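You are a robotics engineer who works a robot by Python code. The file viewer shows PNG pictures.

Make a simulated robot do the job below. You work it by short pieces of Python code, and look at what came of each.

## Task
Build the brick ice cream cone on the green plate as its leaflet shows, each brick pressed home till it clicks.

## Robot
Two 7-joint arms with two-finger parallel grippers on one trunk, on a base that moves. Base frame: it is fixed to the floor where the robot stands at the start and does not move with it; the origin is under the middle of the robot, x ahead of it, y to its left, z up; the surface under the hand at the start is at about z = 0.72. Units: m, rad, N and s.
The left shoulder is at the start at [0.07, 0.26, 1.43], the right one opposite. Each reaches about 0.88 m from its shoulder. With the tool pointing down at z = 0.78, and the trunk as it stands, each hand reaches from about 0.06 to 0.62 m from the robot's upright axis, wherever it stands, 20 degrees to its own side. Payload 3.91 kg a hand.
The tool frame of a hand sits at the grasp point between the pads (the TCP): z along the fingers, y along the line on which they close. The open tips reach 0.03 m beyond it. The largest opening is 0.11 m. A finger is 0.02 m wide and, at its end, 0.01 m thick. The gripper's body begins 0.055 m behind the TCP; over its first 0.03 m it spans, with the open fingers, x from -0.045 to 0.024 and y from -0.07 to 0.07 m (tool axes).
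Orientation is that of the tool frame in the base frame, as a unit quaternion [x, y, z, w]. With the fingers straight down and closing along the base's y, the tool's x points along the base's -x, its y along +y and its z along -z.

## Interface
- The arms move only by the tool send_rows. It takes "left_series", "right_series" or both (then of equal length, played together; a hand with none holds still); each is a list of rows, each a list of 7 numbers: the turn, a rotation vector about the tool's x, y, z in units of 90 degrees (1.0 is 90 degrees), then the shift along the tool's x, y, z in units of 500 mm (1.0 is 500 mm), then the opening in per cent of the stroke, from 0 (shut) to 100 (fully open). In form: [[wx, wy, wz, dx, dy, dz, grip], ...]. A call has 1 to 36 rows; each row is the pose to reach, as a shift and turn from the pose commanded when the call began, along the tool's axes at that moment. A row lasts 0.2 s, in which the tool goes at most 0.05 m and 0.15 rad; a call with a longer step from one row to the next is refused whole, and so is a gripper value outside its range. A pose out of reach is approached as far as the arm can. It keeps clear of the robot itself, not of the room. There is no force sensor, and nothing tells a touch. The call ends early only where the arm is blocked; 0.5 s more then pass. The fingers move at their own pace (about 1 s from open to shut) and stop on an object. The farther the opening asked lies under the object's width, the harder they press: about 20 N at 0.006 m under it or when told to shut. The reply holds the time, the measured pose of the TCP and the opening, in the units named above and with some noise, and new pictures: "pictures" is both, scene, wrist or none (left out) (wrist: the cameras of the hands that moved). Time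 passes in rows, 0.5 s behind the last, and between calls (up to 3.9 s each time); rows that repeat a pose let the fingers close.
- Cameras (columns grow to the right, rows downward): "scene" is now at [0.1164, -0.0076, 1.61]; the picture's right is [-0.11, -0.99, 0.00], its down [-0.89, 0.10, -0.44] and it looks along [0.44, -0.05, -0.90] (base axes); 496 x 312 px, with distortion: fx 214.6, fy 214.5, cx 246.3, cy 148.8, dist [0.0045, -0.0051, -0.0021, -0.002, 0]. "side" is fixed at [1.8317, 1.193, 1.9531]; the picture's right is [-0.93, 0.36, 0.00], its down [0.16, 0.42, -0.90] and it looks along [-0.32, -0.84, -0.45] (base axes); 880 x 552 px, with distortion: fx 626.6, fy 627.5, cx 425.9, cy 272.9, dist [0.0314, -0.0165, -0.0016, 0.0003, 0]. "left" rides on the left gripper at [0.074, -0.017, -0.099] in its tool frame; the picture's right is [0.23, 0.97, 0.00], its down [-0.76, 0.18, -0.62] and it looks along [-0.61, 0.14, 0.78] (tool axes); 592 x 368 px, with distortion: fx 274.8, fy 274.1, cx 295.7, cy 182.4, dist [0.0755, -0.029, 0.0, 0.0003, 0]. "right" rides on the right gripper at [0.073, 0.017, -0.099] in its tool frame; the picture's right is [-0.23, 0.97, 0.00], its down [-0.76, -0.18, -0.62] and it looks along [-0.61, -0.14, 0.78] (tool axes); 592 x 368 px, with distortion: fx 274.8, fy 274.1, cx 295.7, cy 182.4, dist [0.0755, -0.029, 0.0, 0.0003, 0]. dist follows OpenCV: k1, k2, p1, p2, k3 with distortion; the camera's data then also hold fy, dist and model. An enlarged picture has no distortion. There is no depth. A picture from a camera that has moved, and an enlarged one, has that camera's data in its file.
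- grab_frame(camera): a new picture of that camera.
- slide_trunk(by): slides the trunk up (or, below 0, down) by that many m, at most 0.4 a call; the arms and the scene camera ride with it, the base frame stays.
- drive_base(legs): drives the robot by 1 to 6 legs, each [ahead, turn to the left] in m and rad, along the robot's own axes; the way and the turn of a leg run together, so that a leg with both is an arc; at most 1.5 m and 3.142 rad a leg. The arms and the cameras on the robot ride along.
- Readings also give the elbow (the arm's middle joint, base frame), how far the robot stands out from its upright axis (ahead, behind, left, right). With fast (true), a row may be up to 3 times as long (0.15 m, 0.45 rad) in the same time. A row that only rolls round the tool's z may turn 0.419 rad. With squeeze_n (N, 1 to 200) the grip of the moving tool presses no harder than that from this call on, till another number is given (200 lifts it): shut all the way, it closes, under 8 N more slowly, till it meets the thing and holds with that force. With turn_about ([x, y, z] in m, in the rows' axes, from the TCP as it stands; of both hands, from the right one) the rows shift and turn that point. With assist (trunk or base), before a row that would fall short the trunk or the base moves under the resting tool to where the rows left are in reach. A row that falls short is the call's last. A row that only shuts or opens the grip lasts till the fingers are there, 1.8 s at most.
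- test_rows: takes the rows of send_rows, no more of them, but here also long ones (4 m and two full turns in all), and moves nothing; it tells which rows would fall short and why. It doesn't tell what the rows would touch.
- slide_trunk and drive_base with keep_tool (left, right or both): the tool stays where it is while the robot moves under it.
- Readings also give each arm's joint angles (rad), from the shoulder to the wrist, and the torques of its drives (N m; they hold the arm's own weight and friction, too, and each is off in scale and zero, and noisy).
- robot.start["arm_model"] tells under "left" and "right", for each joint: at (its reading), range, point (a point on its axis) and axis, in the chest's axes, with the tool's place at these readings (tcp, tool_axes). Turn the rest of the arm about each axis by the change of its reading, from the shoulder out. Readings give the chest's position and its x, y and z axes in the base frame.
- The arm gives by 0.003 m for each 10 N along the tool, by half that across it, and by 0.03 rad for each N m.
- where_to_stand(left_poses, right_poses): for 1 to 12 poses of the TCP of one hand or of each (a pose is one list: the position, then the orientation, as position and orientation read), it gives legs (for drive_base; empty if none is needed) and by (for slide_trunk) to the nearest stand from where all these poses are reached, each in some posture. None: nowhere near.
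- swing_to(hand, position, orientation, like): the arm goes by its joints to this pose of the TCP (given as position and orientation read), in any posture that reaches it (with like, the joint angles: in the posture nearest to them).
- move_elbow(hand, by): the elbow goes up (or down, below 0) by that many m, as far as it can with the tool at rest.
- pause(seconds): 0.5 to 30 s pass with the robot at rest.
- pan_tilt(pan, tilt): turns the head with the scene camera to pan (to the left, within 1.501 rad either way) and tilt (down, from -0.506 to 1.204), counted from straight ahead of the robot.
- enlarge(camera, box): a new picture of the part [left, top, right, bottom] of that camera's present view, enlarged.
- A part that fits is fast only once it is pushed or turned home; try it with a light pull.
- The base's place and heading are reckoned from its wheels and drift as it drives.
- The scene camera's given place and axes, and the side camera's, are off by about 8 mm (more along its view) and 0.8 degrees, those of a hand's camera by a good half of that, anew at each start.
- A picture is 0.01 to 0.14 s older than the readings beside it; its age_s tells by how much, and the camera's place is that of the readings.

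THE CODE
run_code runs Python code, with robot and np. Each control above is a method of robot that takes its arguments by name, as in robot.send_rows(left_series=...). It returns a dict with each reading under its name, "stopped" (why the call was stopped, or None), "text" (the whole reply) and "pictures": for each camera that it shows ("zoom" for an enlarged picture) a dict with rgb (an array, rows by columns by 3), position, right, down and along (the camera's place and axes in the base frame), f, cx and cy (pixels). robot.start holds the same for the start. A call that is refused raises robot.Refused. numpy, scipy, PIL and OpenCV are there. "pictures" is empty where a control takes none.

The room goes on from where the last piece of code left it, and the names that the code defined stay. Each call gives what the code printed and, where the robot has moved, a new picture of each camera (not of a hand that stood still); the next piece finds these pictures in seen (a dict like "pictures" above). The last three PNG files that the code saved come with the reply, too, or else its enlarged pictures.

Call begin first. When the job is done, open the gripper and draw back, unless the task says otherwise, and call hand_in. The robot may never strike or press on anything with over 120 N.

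Request:
begin()

```text
The code runs in /workdir/runs/start0.
time: 0.0
left_position: [0.5624, 0.2291, 0.934]
left_orientation: [0.0, 1.0, -0.001, 0.0]
left_width: 0.1101
left_joint angles: [0.421, -0.03, -0.038, 1.333, -0.061, -1.756, 0.108]
left_joint torques: [19.71, -1.04, 0.22, 6.51, 0.01, -0.21, 0.03]
left_elbow: [0.2514, 0.2473, 1.0978]
right_position: [0.4746, -0.2333, 0.9347]
right_orientation: [0.0, 1.0, 0.0, 0.0]
right_width: 0.1099
right_joint angles: [0.204, -0.122, 0.175, 1.662, -0.524, -1.883, 0.353]
right_joint torques: [12.8, -2.23, -1.99, 7.59, -0.02, 0.09, 0.01]
right_elbow: [0.175, -0.2207, 1.0673]
trunk travel left (down, up): [-0.94, 0.0]
robot x, y, heading: [0.0024, 0.0001, 0.0]
stands out: [0.607, 0.284, 0.323, 0.324]
chest position: [0.0013, -0.0007, 1.4289]
chest axes: [[1.0, 0.0, -0.0001], [0.0, 1.0, 0.0], [0.0001, 0.0, 1.0]]
head pan, tilt: [-0.113, 1.117]
at 0 s; pictures: scene, right, left, side
```

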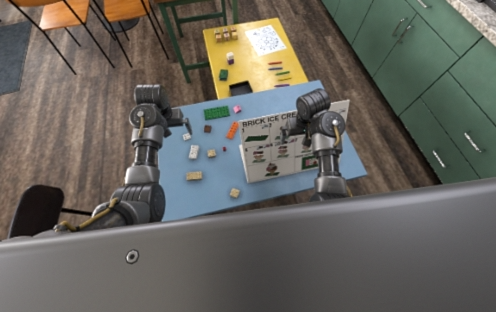

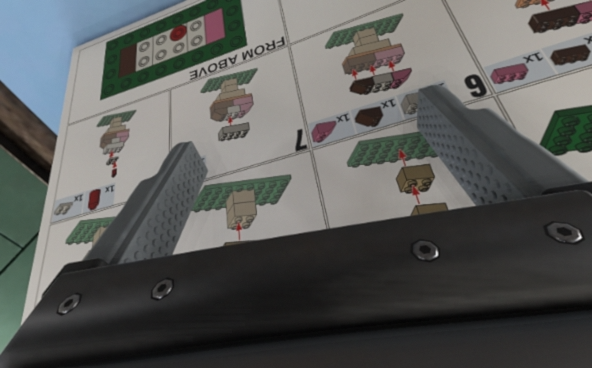

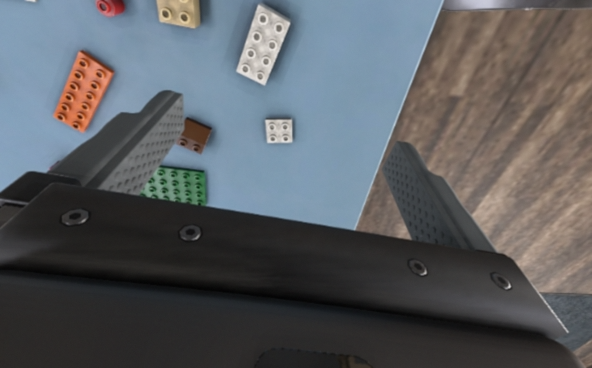

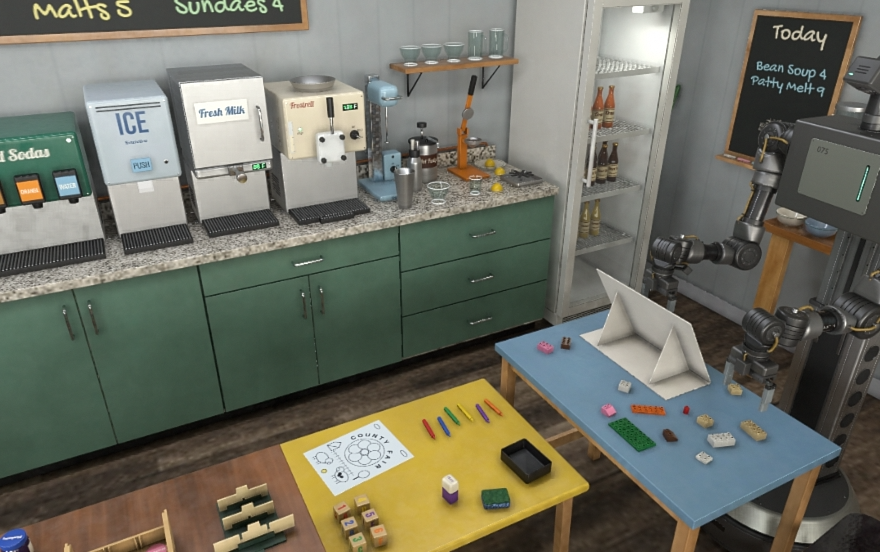

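```python
import cv2, numpy as np
from PIL import Image
print(robot.start.keys())
print(robot.start['arm_model'])
r=robot.enlarge(camera='scene', box=[235,95,355,190])
print(r['text'])
r=robot.enlarge(camera='scene', box=[150,90,270,210])
r=robot.enlarge(camera='side', box=[490,260,850,520])
```

```text
dict_keys(['stopped', 'text', 'time', 'left_position', 'left_orientation', 'left_width', 'left_joint angles', 'left_joint torques', 'left_elbow', 'right_position', 'right_orientation', 'right_width', 'right_joint angles', 'right_joint torques', 'right_elbow', 'trunk travel left (down, up)', 'robot x, y, heading', 'stands out', 'chest position', 'chest axes', 'head pan, tilt', 'pictures', 'arm_model'])
{'left': {'at': [0.4208, -0.0295, -0.03822, 1.3343, -0.06178, -1.75615, 0.10769], 'range': [[-1.15192, 2.96706], [-0.40143, 2.56563], [-2.56563, 2.56563], [0.03491, 2.51327], [-1.46608, 1.46608], [-2.00713, 2.00713], [-3.00197, 3.00197]], 'point': [[0.0698, 0.1878, 0.0001], [0.0698, 0.2601, 0.0001], [0.1162, 0.2568, -0.1035], [0.2526, 0.2478, -0.3324], [0.4862, 0.2369, -0.3202], [0.5619, 0.2287, -0.3059], [0.5619, 0.2288, -0.3609]], 'axis': [[0.0, -1.0, 0.0], [0.9127, 0.0, 0.4086], [-0.4084, 0.0295, 0.9123], [-0.047, -0.9988, 0.0113], [-0.1835, 0.0198, 0.9828], [-0.1075, -0.9942, -0.0001], [-0.0003, -0.0001, 1.0]], 'slides': [False, False, False, False, False, False, False], 'tcp': [0.562, 0.2288, -0.4959], 'tool_axes': [[-1.0, 0.0, -0.0003], [0.0, 1.0, 0.0001], [0.0003, 0.0001, -1.0]]}, 'right': {'at': [0.20438, -0.12287, 0.17506, 1.66155, -0.5229, -1.88321, 0.35325], 'range': [[-1.15192, 2.96706], [-0.40143, 2.56563], [-2.56563, 2.56563], [0.03491, 2.51327], [-1.46608, 1.46608], [-2.00713, 2.00713], [-3.00197, 3.00197]], 'point': [[0.0698, -0.1878, 0.0001], [0.0698, -0.2602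, 0.0001], [0.0927, -0.2462, -0.1102], [0.1761, -0.2192, -0.3621], [0.4046, -0.2584, -0.3298], [0.4738, -0.2329, -0.3059], [0.4739, -0.2329, -0.3609]], 'axis': [[0.0, -1.0, 0.0], [-0.9792, 0.0, -0.2031], [0.2015, 0.1225, -0.9718], [-0.1461, -0.9773, -0.1535], [0.2886, 0.1063, -0.9515], [0.3459, -0.9383, 0.0001], [0.0002, 0.0, -1.0]], 'slides': [False, False, False, False, False, False, False], 'tcp': [0.4739, -0.2329, -0.4959], 'tool_axes': [[-1.0, 0.0001, -0.0002], [0.0001, 1.0, 0.0], [0.0002, 0.0, -1.0]]}}
3.27 times; it has an f, cx and cy of its own
at 0 s; pictures: 002_zoom.png, 003_zoom.png, 004_zoom.png
```

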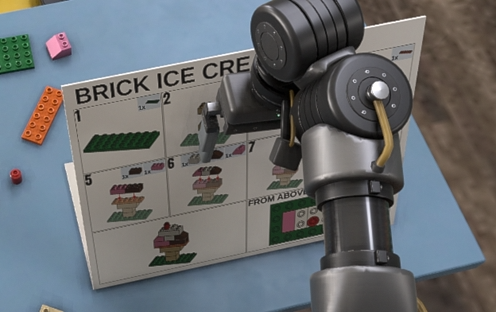

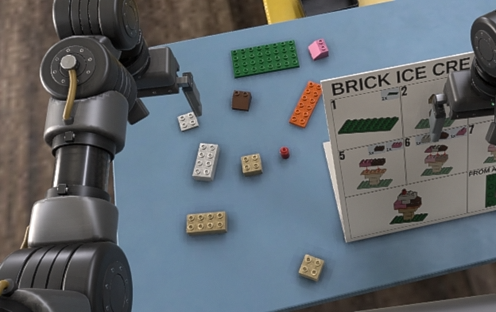

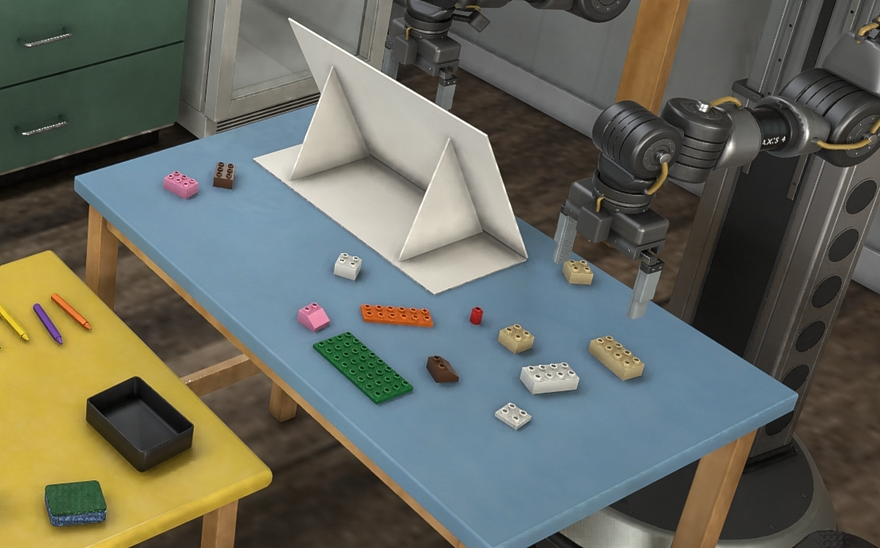

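```python
from scipy.spatial.transform import Rotation as Rot
import json, time
S={'last':robot.start}
def upd(r):
    if 'left_position' in r: S['last']=r
    return r
def pose(h,r=None):
    r=r or S['last']
    return np.array(r[h+'_position']), Rot.from_quat(r[h+'_orientation'])
CMD={h:pose(h) for h in ('left','right')}
GRIP={'left':100,'right':100}
def down(yaw_deg):
    # fingers down; yaw 0: closing along base y; yaw turns about base z
    return Rot.from_euler('z',yaw_deg,degrees=True)*Rot.from_quat([0,1,0,0])
def mkrows(h,wps,step=0.04,astep=0.13,start=None):
    p0,R0=start or CMD[h]
    rows=[];pc,Rc=p0,R0;g=GRIP[h]
    for w in wps:
        p,R=np.array(w[0],float),w[1]
        if len(w)>2 and w[2] is not None: g=w[2]
        st=w[3] if len(w)>3 else step
        d=np.linalg.norm(p-pc); rv=(Rc.inv()*R).as_rotvec()
        n=max(1,int(np.ceil(d/st-1e-9)),int(np.ceil(np.linalg.norm(rv)/astep)))
        for i in range(1,n+1):
            pi=pc+(p-pc)*i/n; Ri=Rc*Rot.from_rotvec(rv*i/n)
            rows.append((pi,Ri,g))
        pc,Rc=p,R
    return rows
def torel(start,rows):
    p0,R0=start
    return [[*map(float,(R0.inv()*R).as_rotvec()/(np.pi/2)),*map(float,R0.inv().apply(p-p0)/0.5),float(g)] for p,R,g in rows]
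def go(h,wps,step=0.04,astep=0.13,pictures='none',verbose=True,**kw):
    rows=mkrows(h,wps,step,astep)
    for k in range(0,len(rows),36):
        ch=rows[k:k+36]
        r=upd(robot.send_rows(**{h+'_series':torel(CMD[h],ch)},pictures=pictures if k+36>=len(rows) else 'none',**kw))
        CMD[h]=(ch[-1][0].copy(),ch[-1][1]);GRIP[h]=ch[-1][2]
        p,R=pose(h)
        e=p-CMD[h][0]; er=(R*CMD[h][1].inv()).as_rotvec()
        if r['stopped'] or np.linalg.norm(e)>0.012:
            print('STOP',r['stopped'],r['text'][:600]); 
            S['stopped']=True
            return r
    if verbose: print(h,'at',p.round(4),'err mm',(e*1000).round(1),'rot err deg',np.degrees(er).round(2),'w',r[h+'_width'],'t',r['time'])
    return r
def save(pic,name,rot=0):
    a=pic['rgb'] if isinstance(pic,dict) else pic
    Image.fromarray(np.ascontiguousarray(np.rot90(a,rot))).save(name)
r=go('right',[([0.45,-0.25,1.02],down(0)),([0.33,-0.45,1.05],down(0))])
print(r['text'])
r=robot.enlarge(camera='scene', box=[235,95,355,190])
```

```text
STOP None time: 0.8
left_position: [0.5625, 0.2292, 0.9339]
left_orientation: [0.0, 1.0, -0.001, 0.0]
left_width: 0.1101
left_joint angles: [0.421, -0.03, -0.038, 1.333, -0.061, -1.756, 0.108]
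left_joint torques: [19.63, -1.55, 0.86, 6.69, 0.02, -0.23, 0.01]
left_elbow: [0.2523, 0.2468, 1.0992]
right_position: [0.4738, -0.2321, 0.935]
right_orientation: [0.0, 1.0, 0.0, 0.0]
right_width: 0.1099
right_joint angles: [0.204, -0.124, 0.176, 1.665, -0.522, -1.887, 0.351]
right_joint torques: [12.88, -2.48, -1.91, 7.54, 0.03, 0.16, 0.01]
right_elbow: [0.175, -0.2207, 1.0673]
right hand out of reach, approached
time: 0.8
left_position: [0.5625, 0.2292, 0.9339]
left_orientation: [0.0, 1.0, -0.001, 0.0]
left_width: 0.1101
left_joint angles: [0.421, -0.03, -0.038, 1.333, -0.061, -1.756, 0.108]
left_joint torques: [19.63, -1.55, 0.86, 6.69, 0.02, -0.23, 0.01]
left_elbow: [0.2523, 0.2468, 1.0992]
right_position: [0.4738, -0.2321, 0.935]
right_orientation: [0.0, 1.0, 0.0, 0.0]
right_width: 0.1099
right_joint angles: [0.204, -0.124, 0.176, 1.665, -0.522, -1.887, 0.351]
right_joint torques: [12.88, -2.48, -1.91, 7.54, 0.03, 0.16, 0.01]
right_elbow: [0.175, -0.2207, 1.0673]
right hand out of reach, approached as far as the arm can: row 1 (row 1: the arm would meet the robot's body; short by 0.029 m and 0.0 rad)
right joints allow a turn about the tool's z of: [3.491, 0.0]
trunk travel left (down, up): [-0.94, 0.0]
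robot x, y, heading: [0.0024, 0.0001, 0.0]
stands out: [0.607, 0.284, 0.323, 0.324]
chest position: [0.0013, -0.0007, 1.4289]
chest axes: [[1.0, 0.0, -0.0001], [0.0, 1.0, 0.0], [0.0001, 0.0, 1.0]]
head pan, tilt: [-0.113, 1.117]
at 1 s; pictures: scene, side, 006_zoom.png
```

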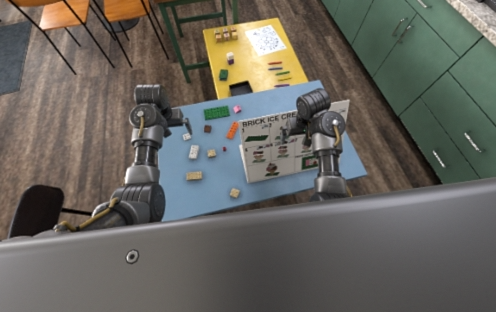

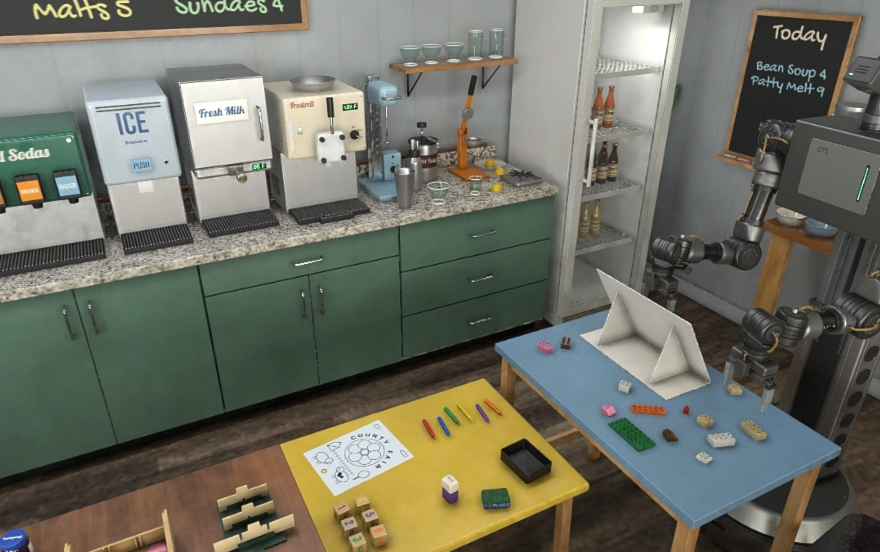

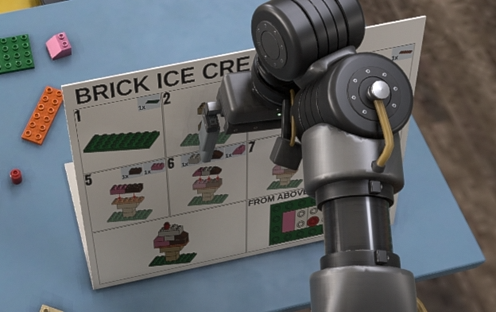

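```python
CMD['right']=(pose('right')[0],down(0))
def ray(pic,u,v):
    f=pic['f']; fy=pic.get('fy',f)
    if 'dist' in pic and pic['dist'] is not None and np.any(pic['dist']):
        K=np.array([[f,0,pic['cx']],[0,fy,pic['cy']],[0,0,1.]])
        x,y=cv2.undistortPoints(np.array([[[u,v]]],float),K,np.array(pic['dist'],float))[0,0]
    else: x,y=(u-pic['cx'])/f,(v-pic['cy'])/fy
    d=x*np.array(pic['right'])+y*np.array(pic['down'])+np.array(pic['along'])
    return np.array(pic['position'],float),d/np.linalg.norm(d)
def onz(pic,u,v,z):
    o,d=ray(pic,u,v); return o+d*(z-o[2])/d[2]
def tri(*obs):
    A=np.zeros((3,3));b=np.zeros(3);rs=[ray(*o) for o in obs]
    for o,d in rs:
        M=np.eye(3)-np.outer(d,d);A+=M;b+=M@o
    p=np.linalg.solve(A,b)
    return p,[round(float(np.linalg.norm(np.cross(p-o,d))),4) for o,d in rs]
print({k:(v if k!='rgb' else v.shape) for k,v in seen['scene'].items()})
z1=robot.enlarge(camera='scene', box=[235,95,355,190])['pictures']['zoom']
z2=robot.enlarge(camera='scene', box=[150,90,270,210])['pictures']['zoom']
z3=robot.enlarge(camera='side', box=[490,260,850,520])['pictures']['zoom']
print({k:(v if k!='rgb' else v.shape) for k,v in z1.items()})
print('leaflet TL',tri((z1,62,86),(z3,487,135)))
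print('leaflet TR',tri((z1,426,15),(z3,290,18)))
print('leaflet BL',tri((z1,93,289),(z3,527,258)))
for n,a,b in [('red',(285,151),(476,311)),('tan22',(251,163),(517,333)),('tan24',(207,221),(616,352)),('green',(265,58),(363,366)),('white24',(206,160),(549,373)),('tan22b',(311,266),(578,267))]:
    print(n,tri((z2,*a),(z3,*b)))
print('pink23',onz(z3,181,180,0.74),'brown',onz(z3,224,170,0.74),'white22',onz(z3,348,261,0.74))
for nm,w in dict(a=[([0.45,-0.45,0.935],down(0))],b=[([0.30,-0.45,0.935],down(0))],c=[([0.42,-0.25,0.98],Rot.from_euler('y',-35,degrees=True)*down(0))]).items():
    print(nm,robot.test_rows(right_series=torel(CMD['right'],mkrows('right',w)))['text'])
```

```text
{'position': array([ 0.1164, -0.0076,  1.61  ]), 'right': array([-0.1138, -0.9935,  0.    ]), 'down': array([-0.8929,  0.1023, -0.4385]), 'along': array([ 0.4356, -0.0499, -0.8987]), 'f': 214.6, 'cx': 246.3, 'cy': 148.8, 'fy': 214.5, 'dist': array([ 0.0045, -0.0051, -0.0021, -0.002 ,  0.    ]), 'model': 'radial', 'age_s': 0.041, 'rgb': (312, 496, 3)}
{'position': array([ 0.1164, -0.0076,  1.61  ]), 'right': array([-0.1138, -0.9935,  0.    ]), 'down': array([-0.8929,  0.1023, -0.4385]), 'along': array([ 0.4356, -0.0499, -0.8987]), 'f': 702.4, 'cx': 87.9, 'cy': 175.7, 'age_s': 0.041, 'rgb': (312, 496, 3)}
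leaflet TL (array([ 0.52616127, -0.02603048,  0.98502997]), [0.0014, 0.0014])
leaflet TR (array([ 0.57072804, -0.43548138,  0.98888861]), [0.0011, 0.0011])
leaflet BL (array([ 0.37895076, -0.04103156,  0.72605163]), [0.0043, 0.0043])
red (array([0.55179077, 0.04431598, 0.73594322]), [0.0029, 0.0029])
tan22 (array([0.53421268, 0.10475692, 0.73757434]), [0.0036, 0.0036])
tan24 (array([0.43648894, 0.18305707, 0.73658511]), [0.0056, 0.0056])
green (array([0.76415846, 0.06963024, 0.72057277]), [0.0029, 0.0029])
white24 (array([0.55059665, 0.18281963, 0.73397043]), [0.0037, 0.0037])
tan22b (array([0.34175649, 0.01877736, 0.74072048]), [0.0047, 0.0047])
pink23 [ 0.77392705 -0.39854913  0.74      ] brown [ 0.69038515 -0.3995282   0.74      ] white22 [ 0.65291321 -0.1132947   0.74      ]
a right hand would fall short: row 1, 2, 3, 4, 5, 6 (row 1: the arm would meet the robot's body; short by 0.037 m and 0.0 rad; another posture of the arm reaches the last pose; with assist the robot looks for a place from which the rows are in reach)
b right hand would fall short: row 1, 2, 3, 4, 5, 6, 7 (row 1: the arm would meet the robot's body; short by 0.04 m and 0.0 rad; another posture of the arm reaches the last pose; with assist the robot looks for a place from which the rows are in reach)
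c every row is in reach
at 1 s; pictures: scene, side, 008_zoom.png, 009_zoom.png, 010_zoom.png
```

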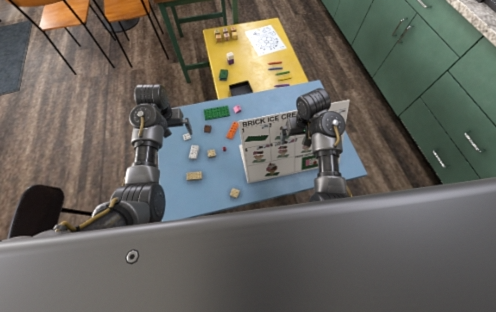

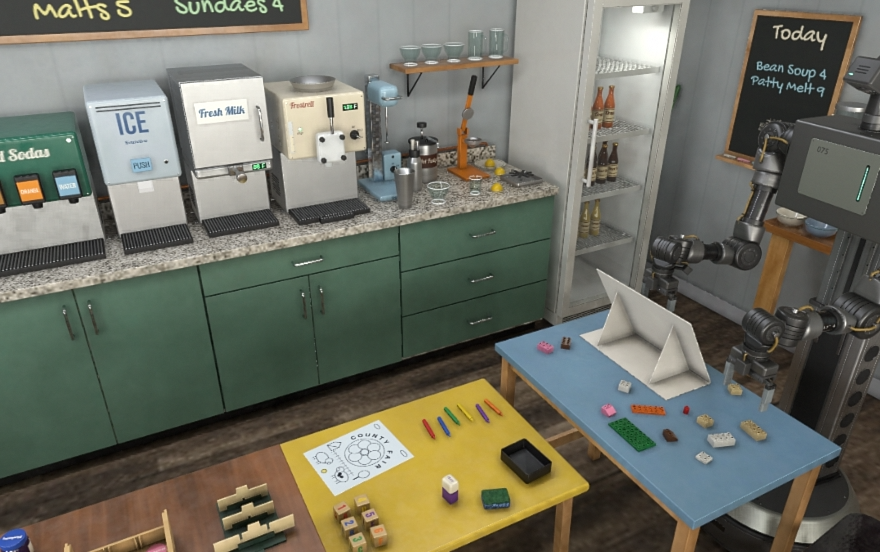

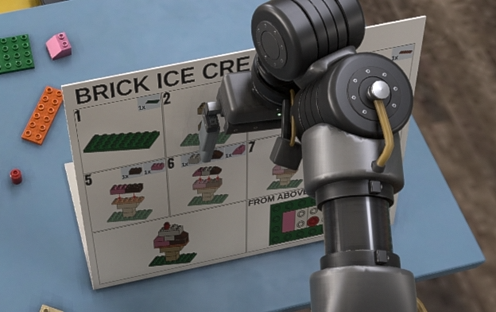

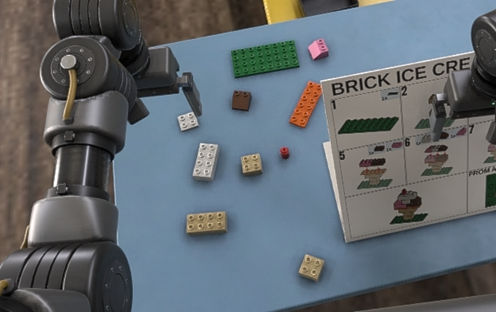

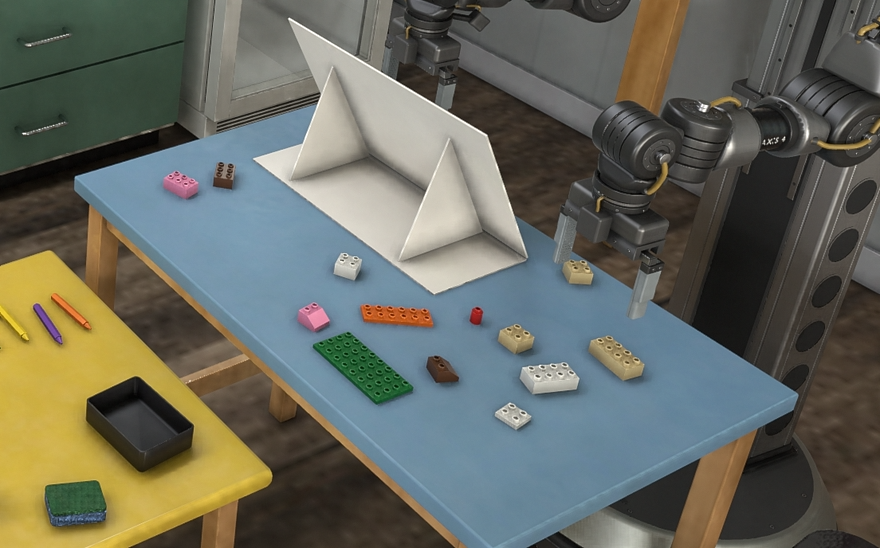

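```python
def tilt(t,yaw=0): return Rot.from_euler('z',yaw,degrees=True)*Rot.from_euler('y',-t,degrees=True)*down(0)
def test(h,w,**k):
    rows=mkrows(h,w,**k)
    if len(rows)>36: rows=mkrows(h,w,step=0.1,astep=0.3)
    t=robot.test_rows(**{h+'_series':torel(CMD[h],rows)})['text']; print(t); return 'every row is in reach' in t
w=[([0.45,-0.235,0.94],tilt(12)),([0.38,-0.25,0.96],tilt(30)),([0.32,-0.27,0.98],tilt(40))]
if test('right',w):
    r=go('right',w,pictures='both')
    save(r['pictures']['right'],'a.png',2)
    r=robot.enlarge(camera='scene', box=[235,95,355,190])
```

```text
every row is in reach
right at [ 0.3207 -0.272   0.9796] err mm [ 0.7 -2.  -0.4] rot err deg [-0.11  0.12 -0.04] w 0.1099 t 3.9
at 4 s; pictures: scene, right, side, a.png
```

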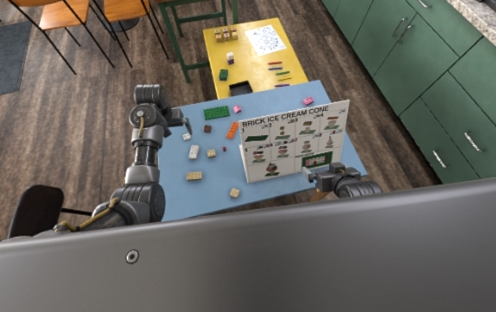

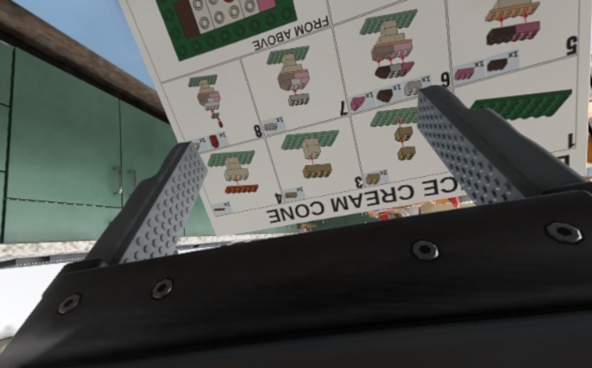

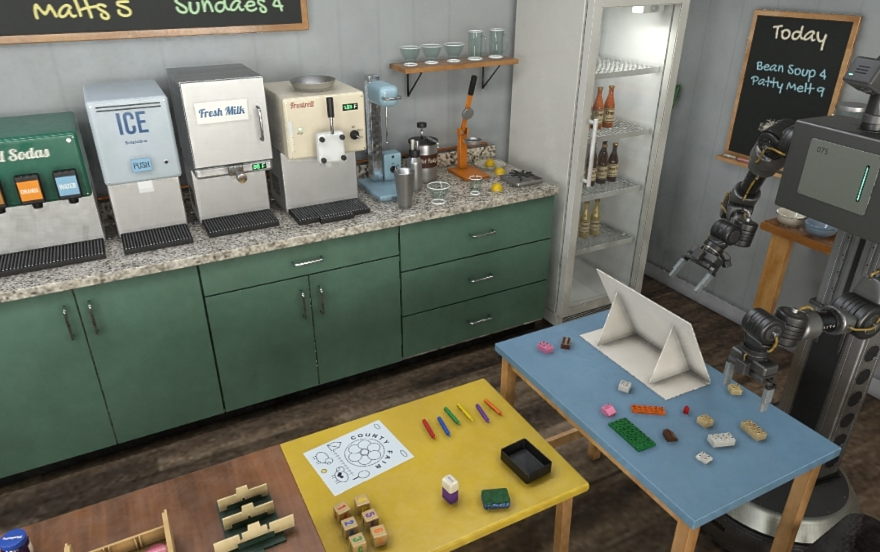

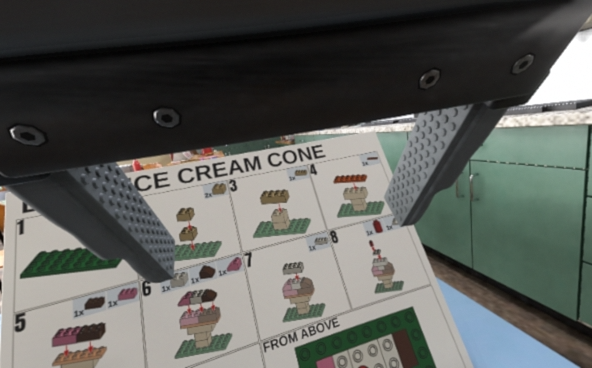

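```python
def zoom(cam,box):
    return robot.enlarge(camera=cam,box=[int(round(b)) for b in box])['pictures']['zoom']
def zs(cam,box,name,rot=2,sc=1.6):
    z=zoom(cam,box); a=cv2.resize(z['rgb'],None,fx=sc,fy=sc,interpolation=cv2.INTER_CUBIC); save(a,name,rot); return z
zs('right',[275,115,440,218],'a.png')
zs('right',[340,10,500,110],'b.png')
zs('right',[170,40,340,146],'c.png')
```

```text
at 4 s; pictures: a.png, b.png, c.png
```

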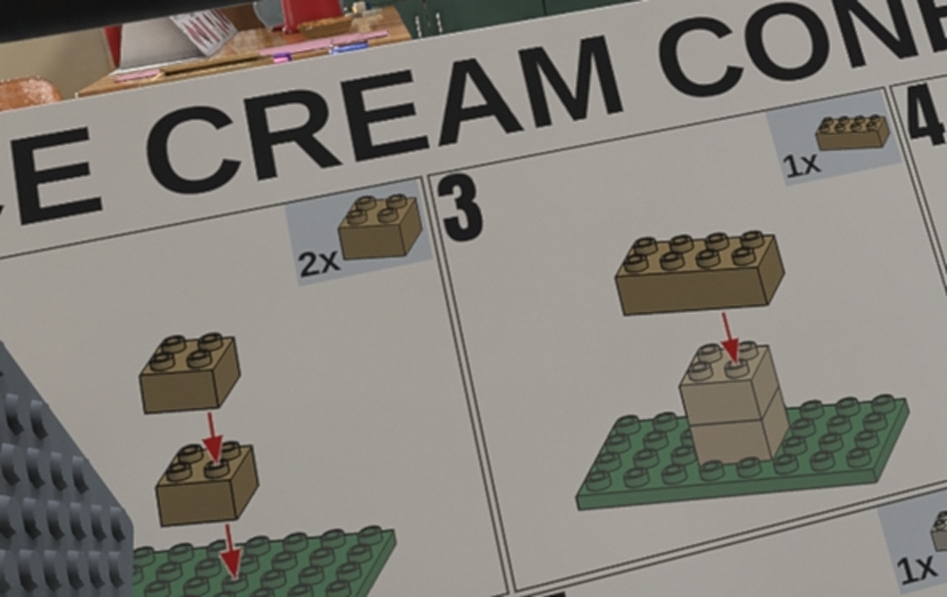

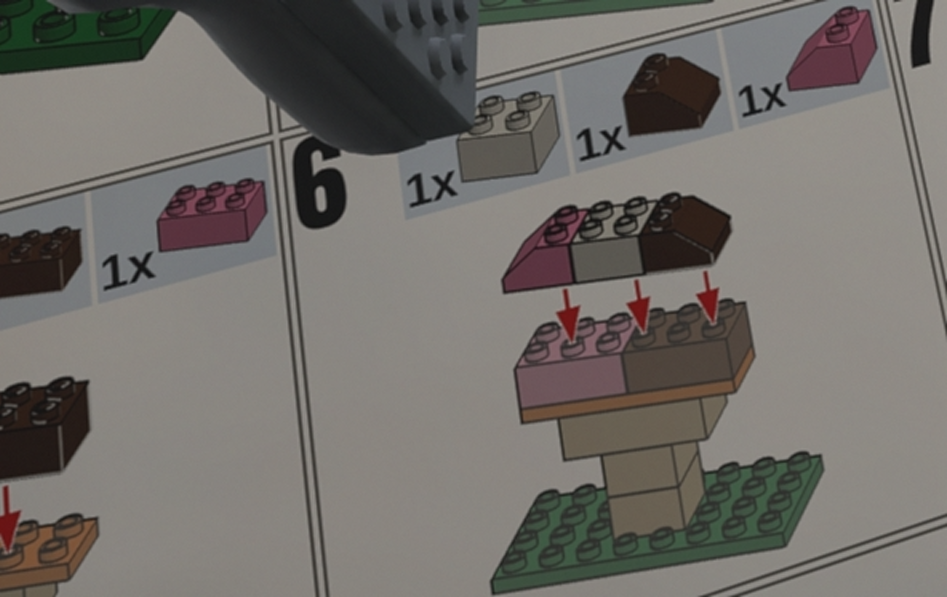

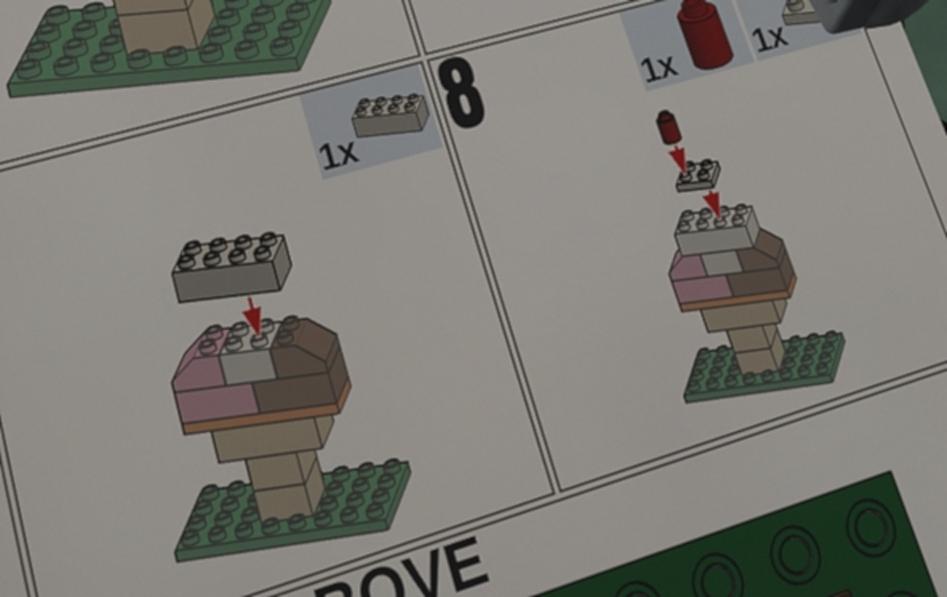

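```python
zs('right',[180,130,290,215],'a.png')
w=[([0.31,-0.25,0.94],tilt(18))]
if test('right',w):
    r=go('right',w,pictures='wrist')
    save(r['pictures']['right'],'b.png',2)
```

```text
every row is in reach
right at [ 0.309  -0.2501  0.94  ] err mm [-1.  -0.1  0. ] rot err deg [ 0.36  0.05 -0.06] w 0.1099 t 4.8
at 5 s; pictures: scene, right, side, a.png, b.png
```

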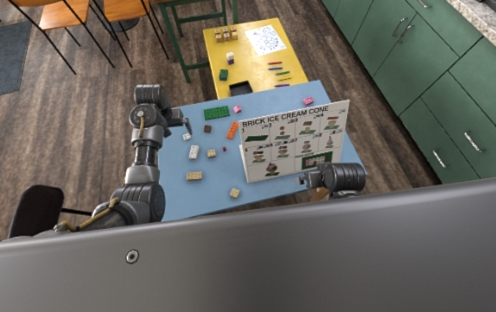

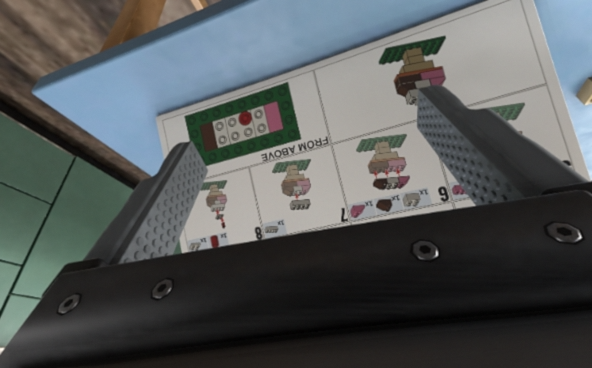

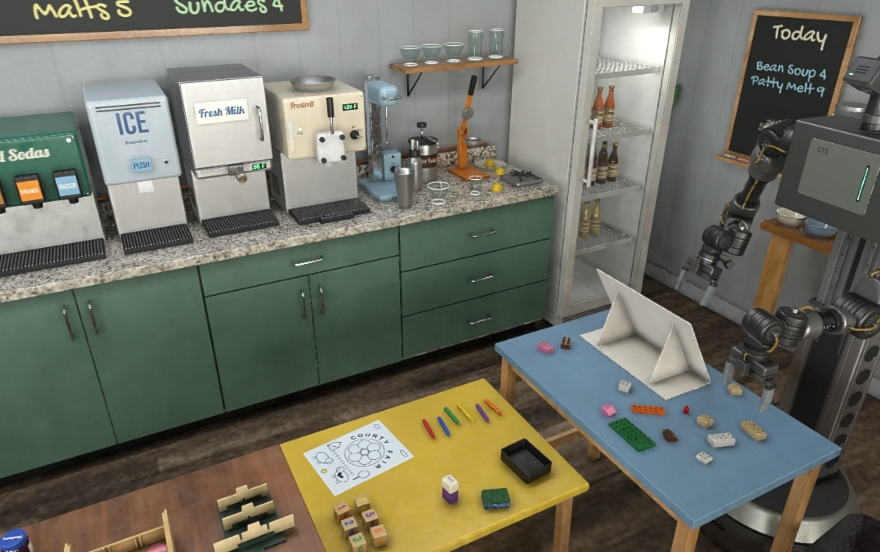

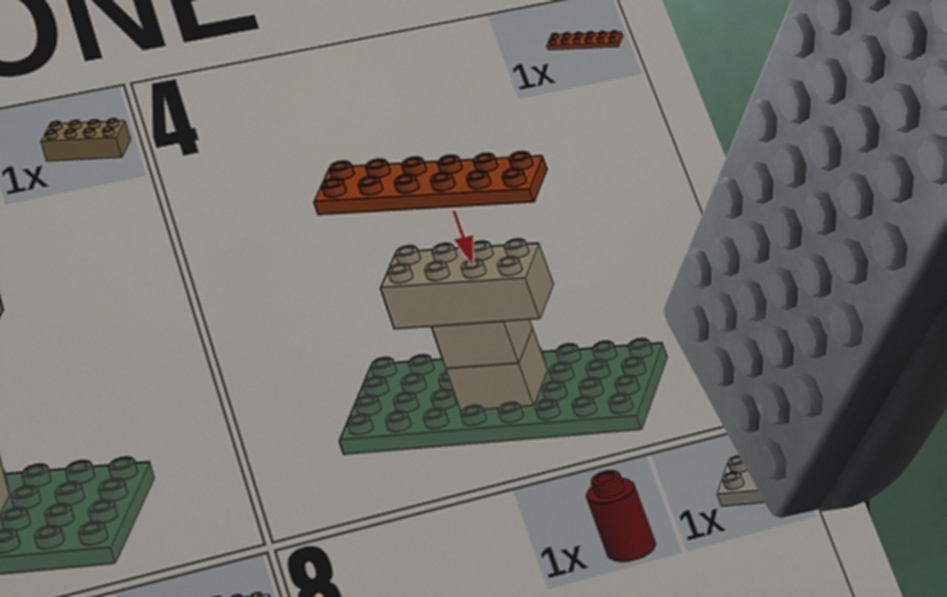

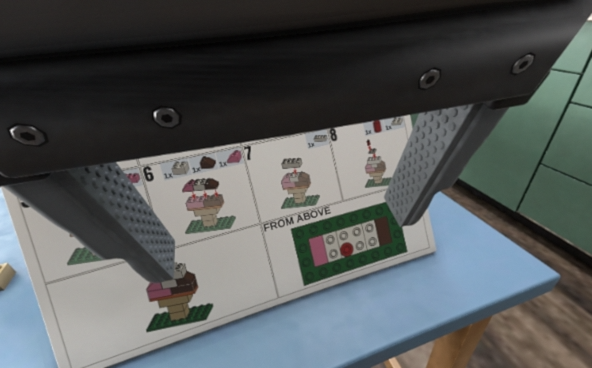

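```python
zs('right',[175,75,325,170],'a.png')
w=[([0.32,-0.14,0.95],tilt(26,-8))]
if test('right',w):
    r=go('right',w,pictures='wrist')
    zs('right',[270,0,420,95],'b.png')
    zs('right',[300,75,440,170],'c.png')
```

```text
every row is in reach
right at [ 0.3203 -0.1439  0.9517] err mm [ 0.3 -3.9  1.7] rot err deg [-0.35 -0.04 -0.2 ] w 0.1099 t 6.0
at 6 s; pictures: scene, right, side, a.png, b.png, c.png
```

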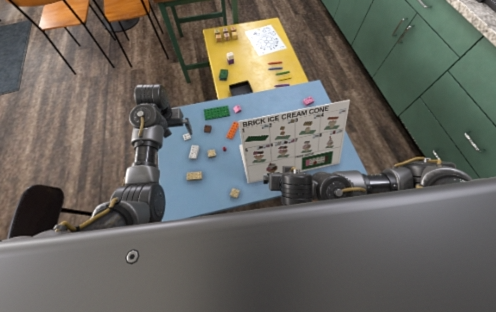

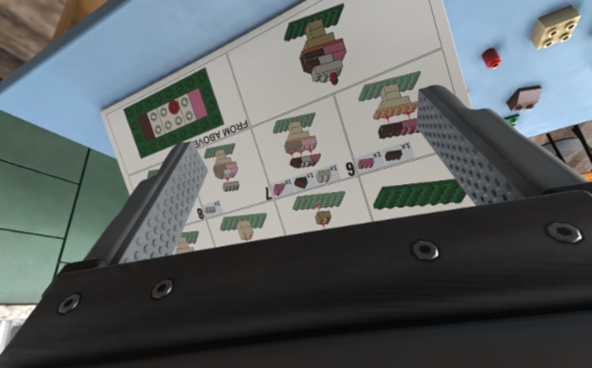

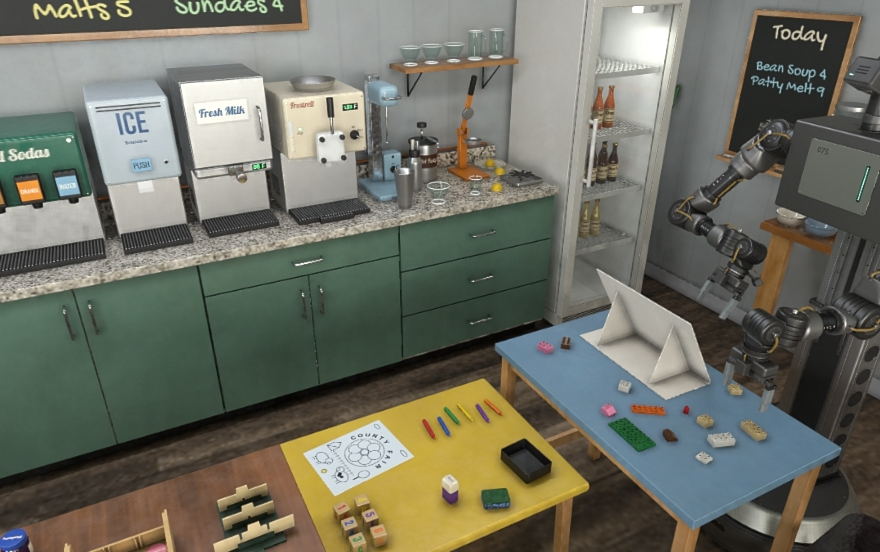

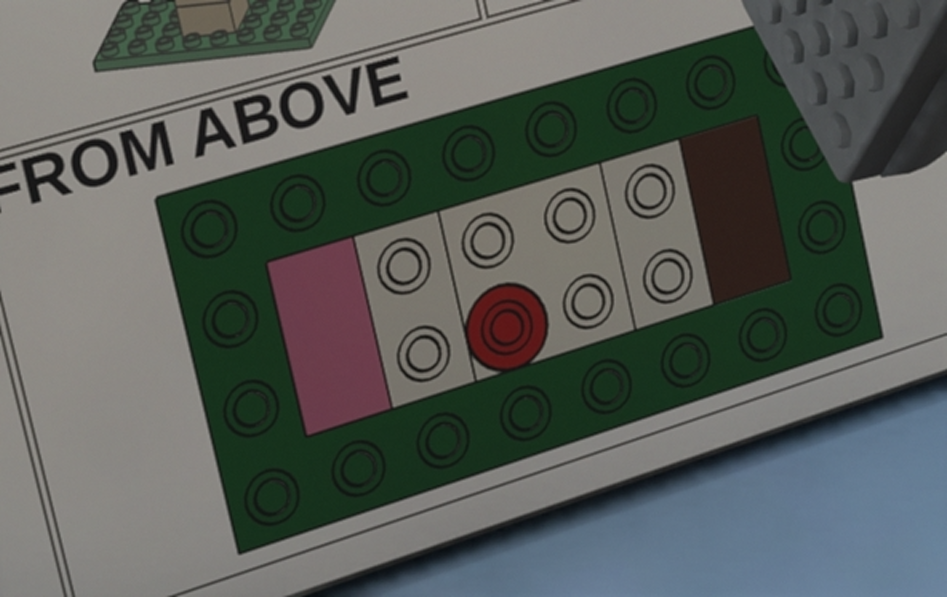

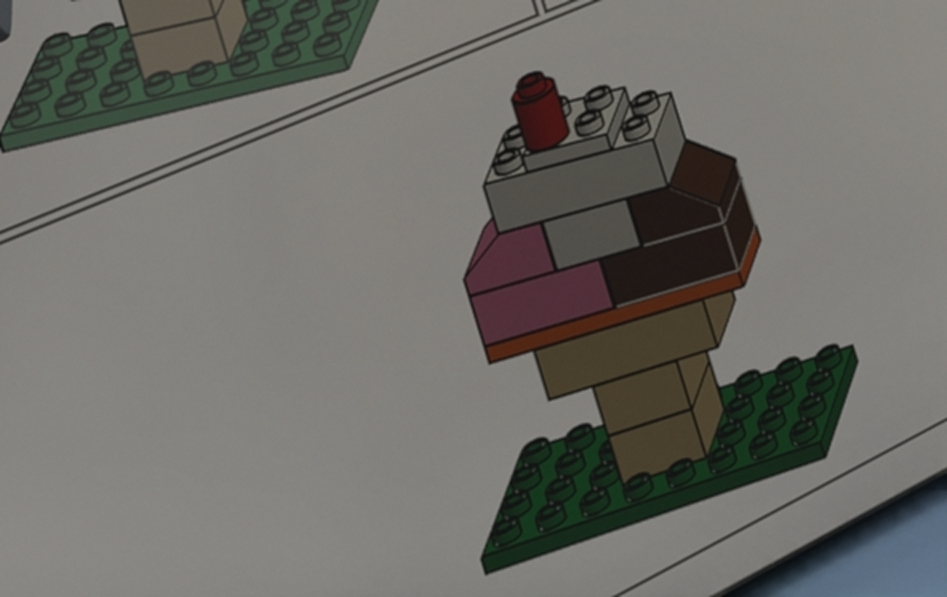

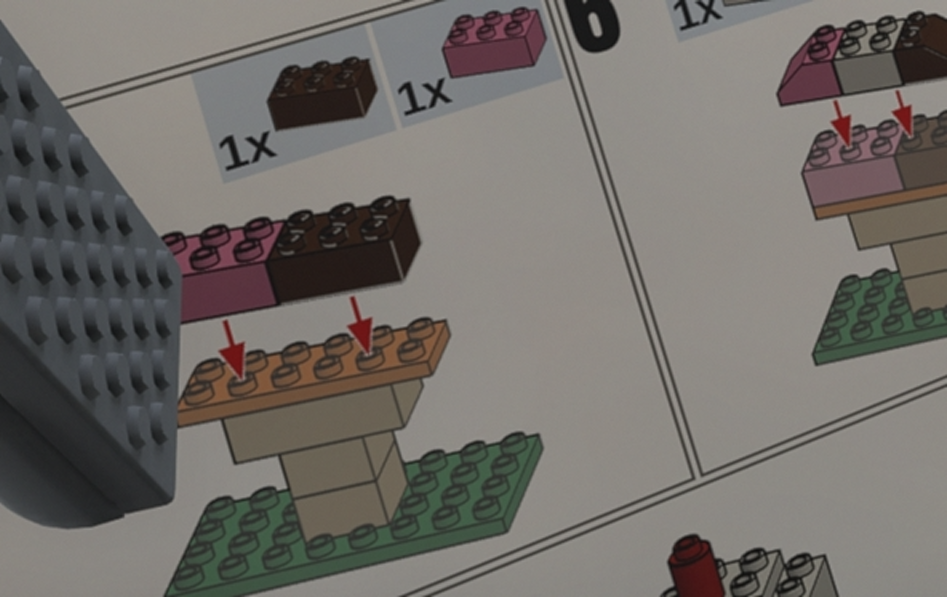

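```python
r=upd(robot.pan_tilt(pan=-1.1,tilt=0.95)); pR=r['pictures']['scene']; save(cv2.resize(pR['rgb'],None,fx=2,fy=2),'a.png')
r=upd(robot.pan_tilt(pan=1.1,tilt=0.95)); pL=r['pictures']['scene']; save(cv2.resize(pL['rgb'],None,fx=2,fy=2),'b.png')
r=upd(robot.pan_tilt(pan=0,tilt=1.0)); pC=r['pictures']['scene']; save(cv2.resize(pC['rgb'],None,fx=2,fy=2),'c.png')
print(r['text'])
```

```text
time: 11.9
left_position: [0.5624, 0.2285, 0.9332]
left_orientation: [0.0, 1.0, -0.001, 0.0]
left_width: 0.1101
left_joint angles: [0.421, -0.03, -0.038, 1.333, -0.061, -1.756, 0.108]
left_joint torques: [19.16, -0.95, 0.43, 6.05, 0.03, -0.23, 0.0]
left_elbow: [0.255, 0.2475, 1.0968]
right_position: [0.3196, -0.1426, 0.9526]
right_orientation: [0.068, 0.972, -0.017, 0.224]
right_width: 0.1099
right_joint angles: [0.424, 0.579, -1.504, 2.201, 0.072, -1.684, 1.567]
right_joint torques: [9.0, 2.21, 3.63, 6.73, 0.51, 0.1, 0.01]
right_elbow: [0.2079, -0.4396, 1.1248]
trunk travel left (down, up): [-0.94, 0.0]
robot x, y, heading: [0.0024, 0.0001, 0.0]
stands out: [0.607, 0.284, 0.323, 0.506]
chest position: [0.0012, -0.0008, 1.4299]
chest axes: [[1.0, 0.0, -0.0001], [0.0, 1.0, 0.0], [0.0001, 0.0, 1.0]]
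head pan, tilt: [-0.002, 1.0]
at 12 s; pictures: scene, side, a.png, b.png, c.png
```

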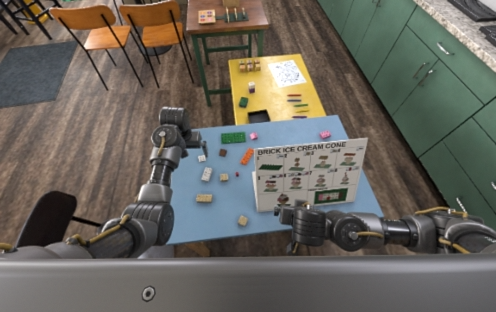

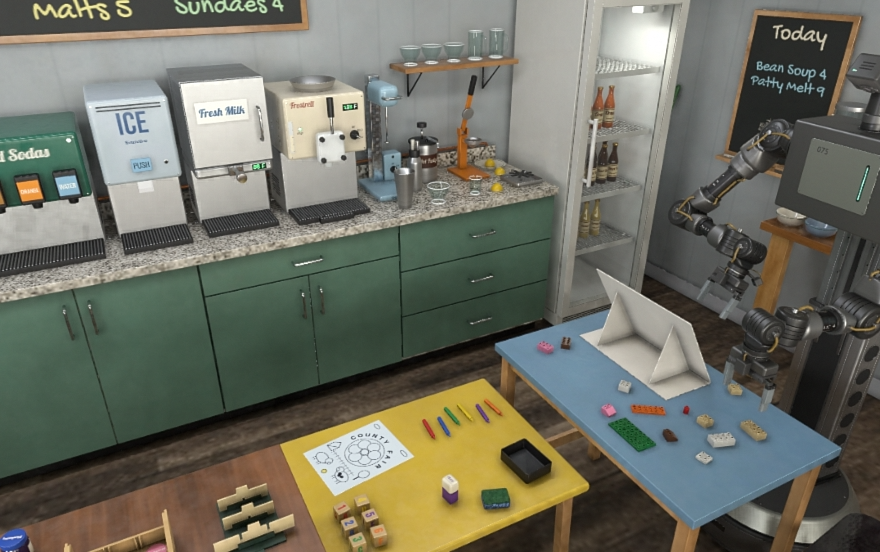

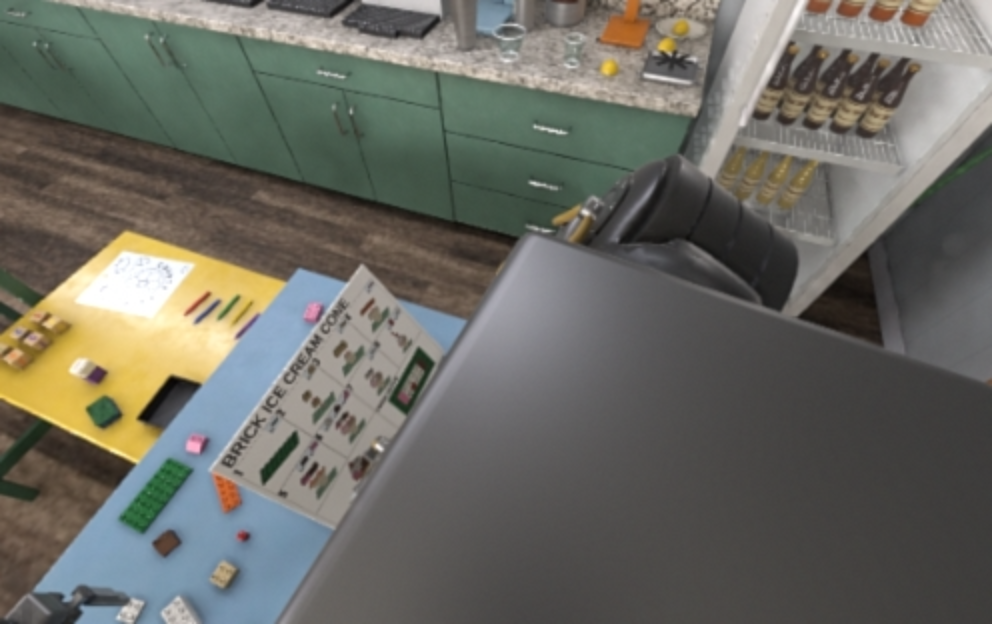

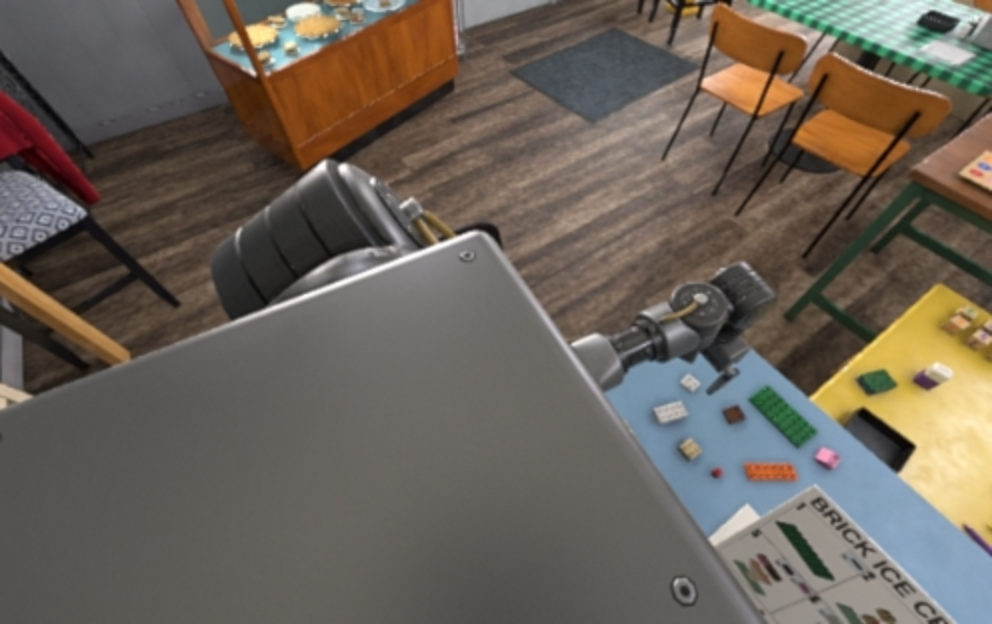

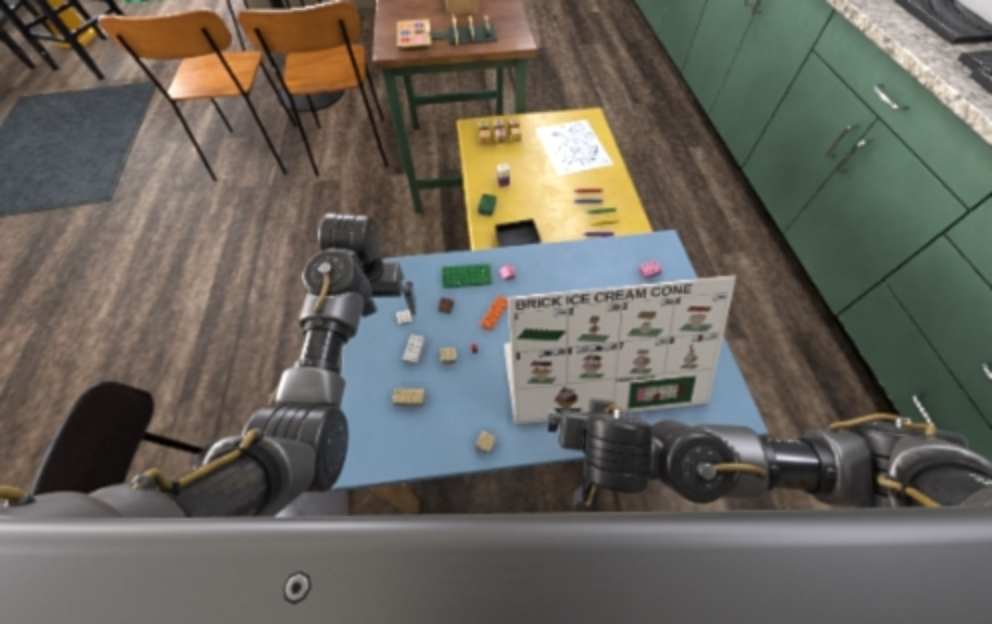

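```python
side=seen['side']
def P(pic,u,v,z,s=1): return onz(pic,u/s,v/s,z).round(3)
print('table far right',P(pC,676,230,0.72,2),P(z3,75,177,0.72))
print('table near right',P(pC,768,432,0.72,2),P(pC,330,490,0.72,2),P(pC,560,463,0.72,2))
print('table near left',P(z3,798,393,0.72),'far left',P(side,693,526,0.72))
print('legs',P(z3,283,418,0),P(side,620,460,0))
print('counter floor',P(pC,745,170,0.1,2),P(pC,840,320,0.1,2),P(pR,455,220,0.1,2),P(pR,300,180,0.1,2))
print('counter top edge',P(pR,690,115,0.9,2),P(pR,240,35,0.9,2))
print('fridge',P(side,560,322,0),P(side,625,300,0))
print('chair',P(pC,150,390,0.85,2),P(pC,100,382,0.85,2),P(pC,150,390,0.45,2))
print('yellow',P(side,487,380,0.55),P(side,589,487,0.55), tri((pC,600/2,108/2),(side,282,444)))
print('leaflet foot',P(z3,254,159,0.72),P(z3,436,293,0.72),P(z3,527,258,0.72))
print('base',P(side,800,540,0.2),P(side,845,495,0.2))
def q(R): return list(map(float,R.as_quat()))
for nm,h,ps in [('plate L -84','left',[[0.764,0.07,0.75]+q(down(-84)),[0.764,0.07,0.93]+q(down(-84))]),('plate L 96','left',[[0.764,0.07,0.75]+q(down(96)),[0.764,0.07,0.93]+q(down(96))]),('plate R 96','right',[[0.764,0.07,0.75]+q(down(96)),[0.764,0.07,0.93]+q(down(96))]),('pink','right',[[0.774,-0.4,0.75]+q(down(90))])]:
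    print(nm,robot.where_to_stand(**{h+'_poses':ps})['text'])
zs('side',[740,380,880,552],'a.png',0,1)
```

```text
table far right [ 0.923 -0.509  0.72 ] [ 0.92  -0.497  0.72 ]
table near right [ 0.369 -0.573  0.72 ] [0.261 0.313 0.72 ] [ 0.309 -0.135  0.72 ]
table near left [0.252 0.325 0.72 ] far left [0.835 0.399 0.72 ]
legs [ 0.395 -0.509  0.   ] [ 0.296 -0.46   0.   ]
counter floor [ 1.884 -1.315  0.1  ] [ 0.987 -1.419  0.1  ] [ 0.965 -1.379  0.1  ] [ 1.859 -1.261  0.1  ]
counter top edge [ 0.101 -1.389  0.9  ] [ 1.669 -1.156  0.9  ]
fridge [-0.085 -1.56   0.   ] [-0.619 -1.649  0.   ]
chair [0.414 0.636 0.85 ] [0.429 0.737 0.85 ] [0.564 0.968 0.45 ]
yellow [ 0.934 -0.519  0.55 ] [0.883 0.067 0.55 ] (array([ 1.7084589 , -0.43419424,  0.56472604]), [0.0051, 0.0051])
leaflet foot [ 0.604 -0.438  0.72 ] [ 0.56  -0.023  0.72 ] [ 0.37  -0.043  0.72 ]
base [0.121 0.235 0.2  ] [-0.2    0.145  0.2  ]
plate L -84 legs: [[0.0, -0.588], [0.2704, 0.0], [0.0, 0.588]]
by: -0.2
plate L 96 legs: [[0.0, -0.588], [0.2704, 0.0], [0.0, 0.588]]
by: -0.2
plate R 96 legs: [[0.15, 0.0], [0.0, 0.524]]
by: -0.3
pink legs: [[0.0, -0.321], [0.2372, 0.0], [0.0, 0.321]]
by: -0.3
at 12 s; pictures: scene, side, a.png
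```

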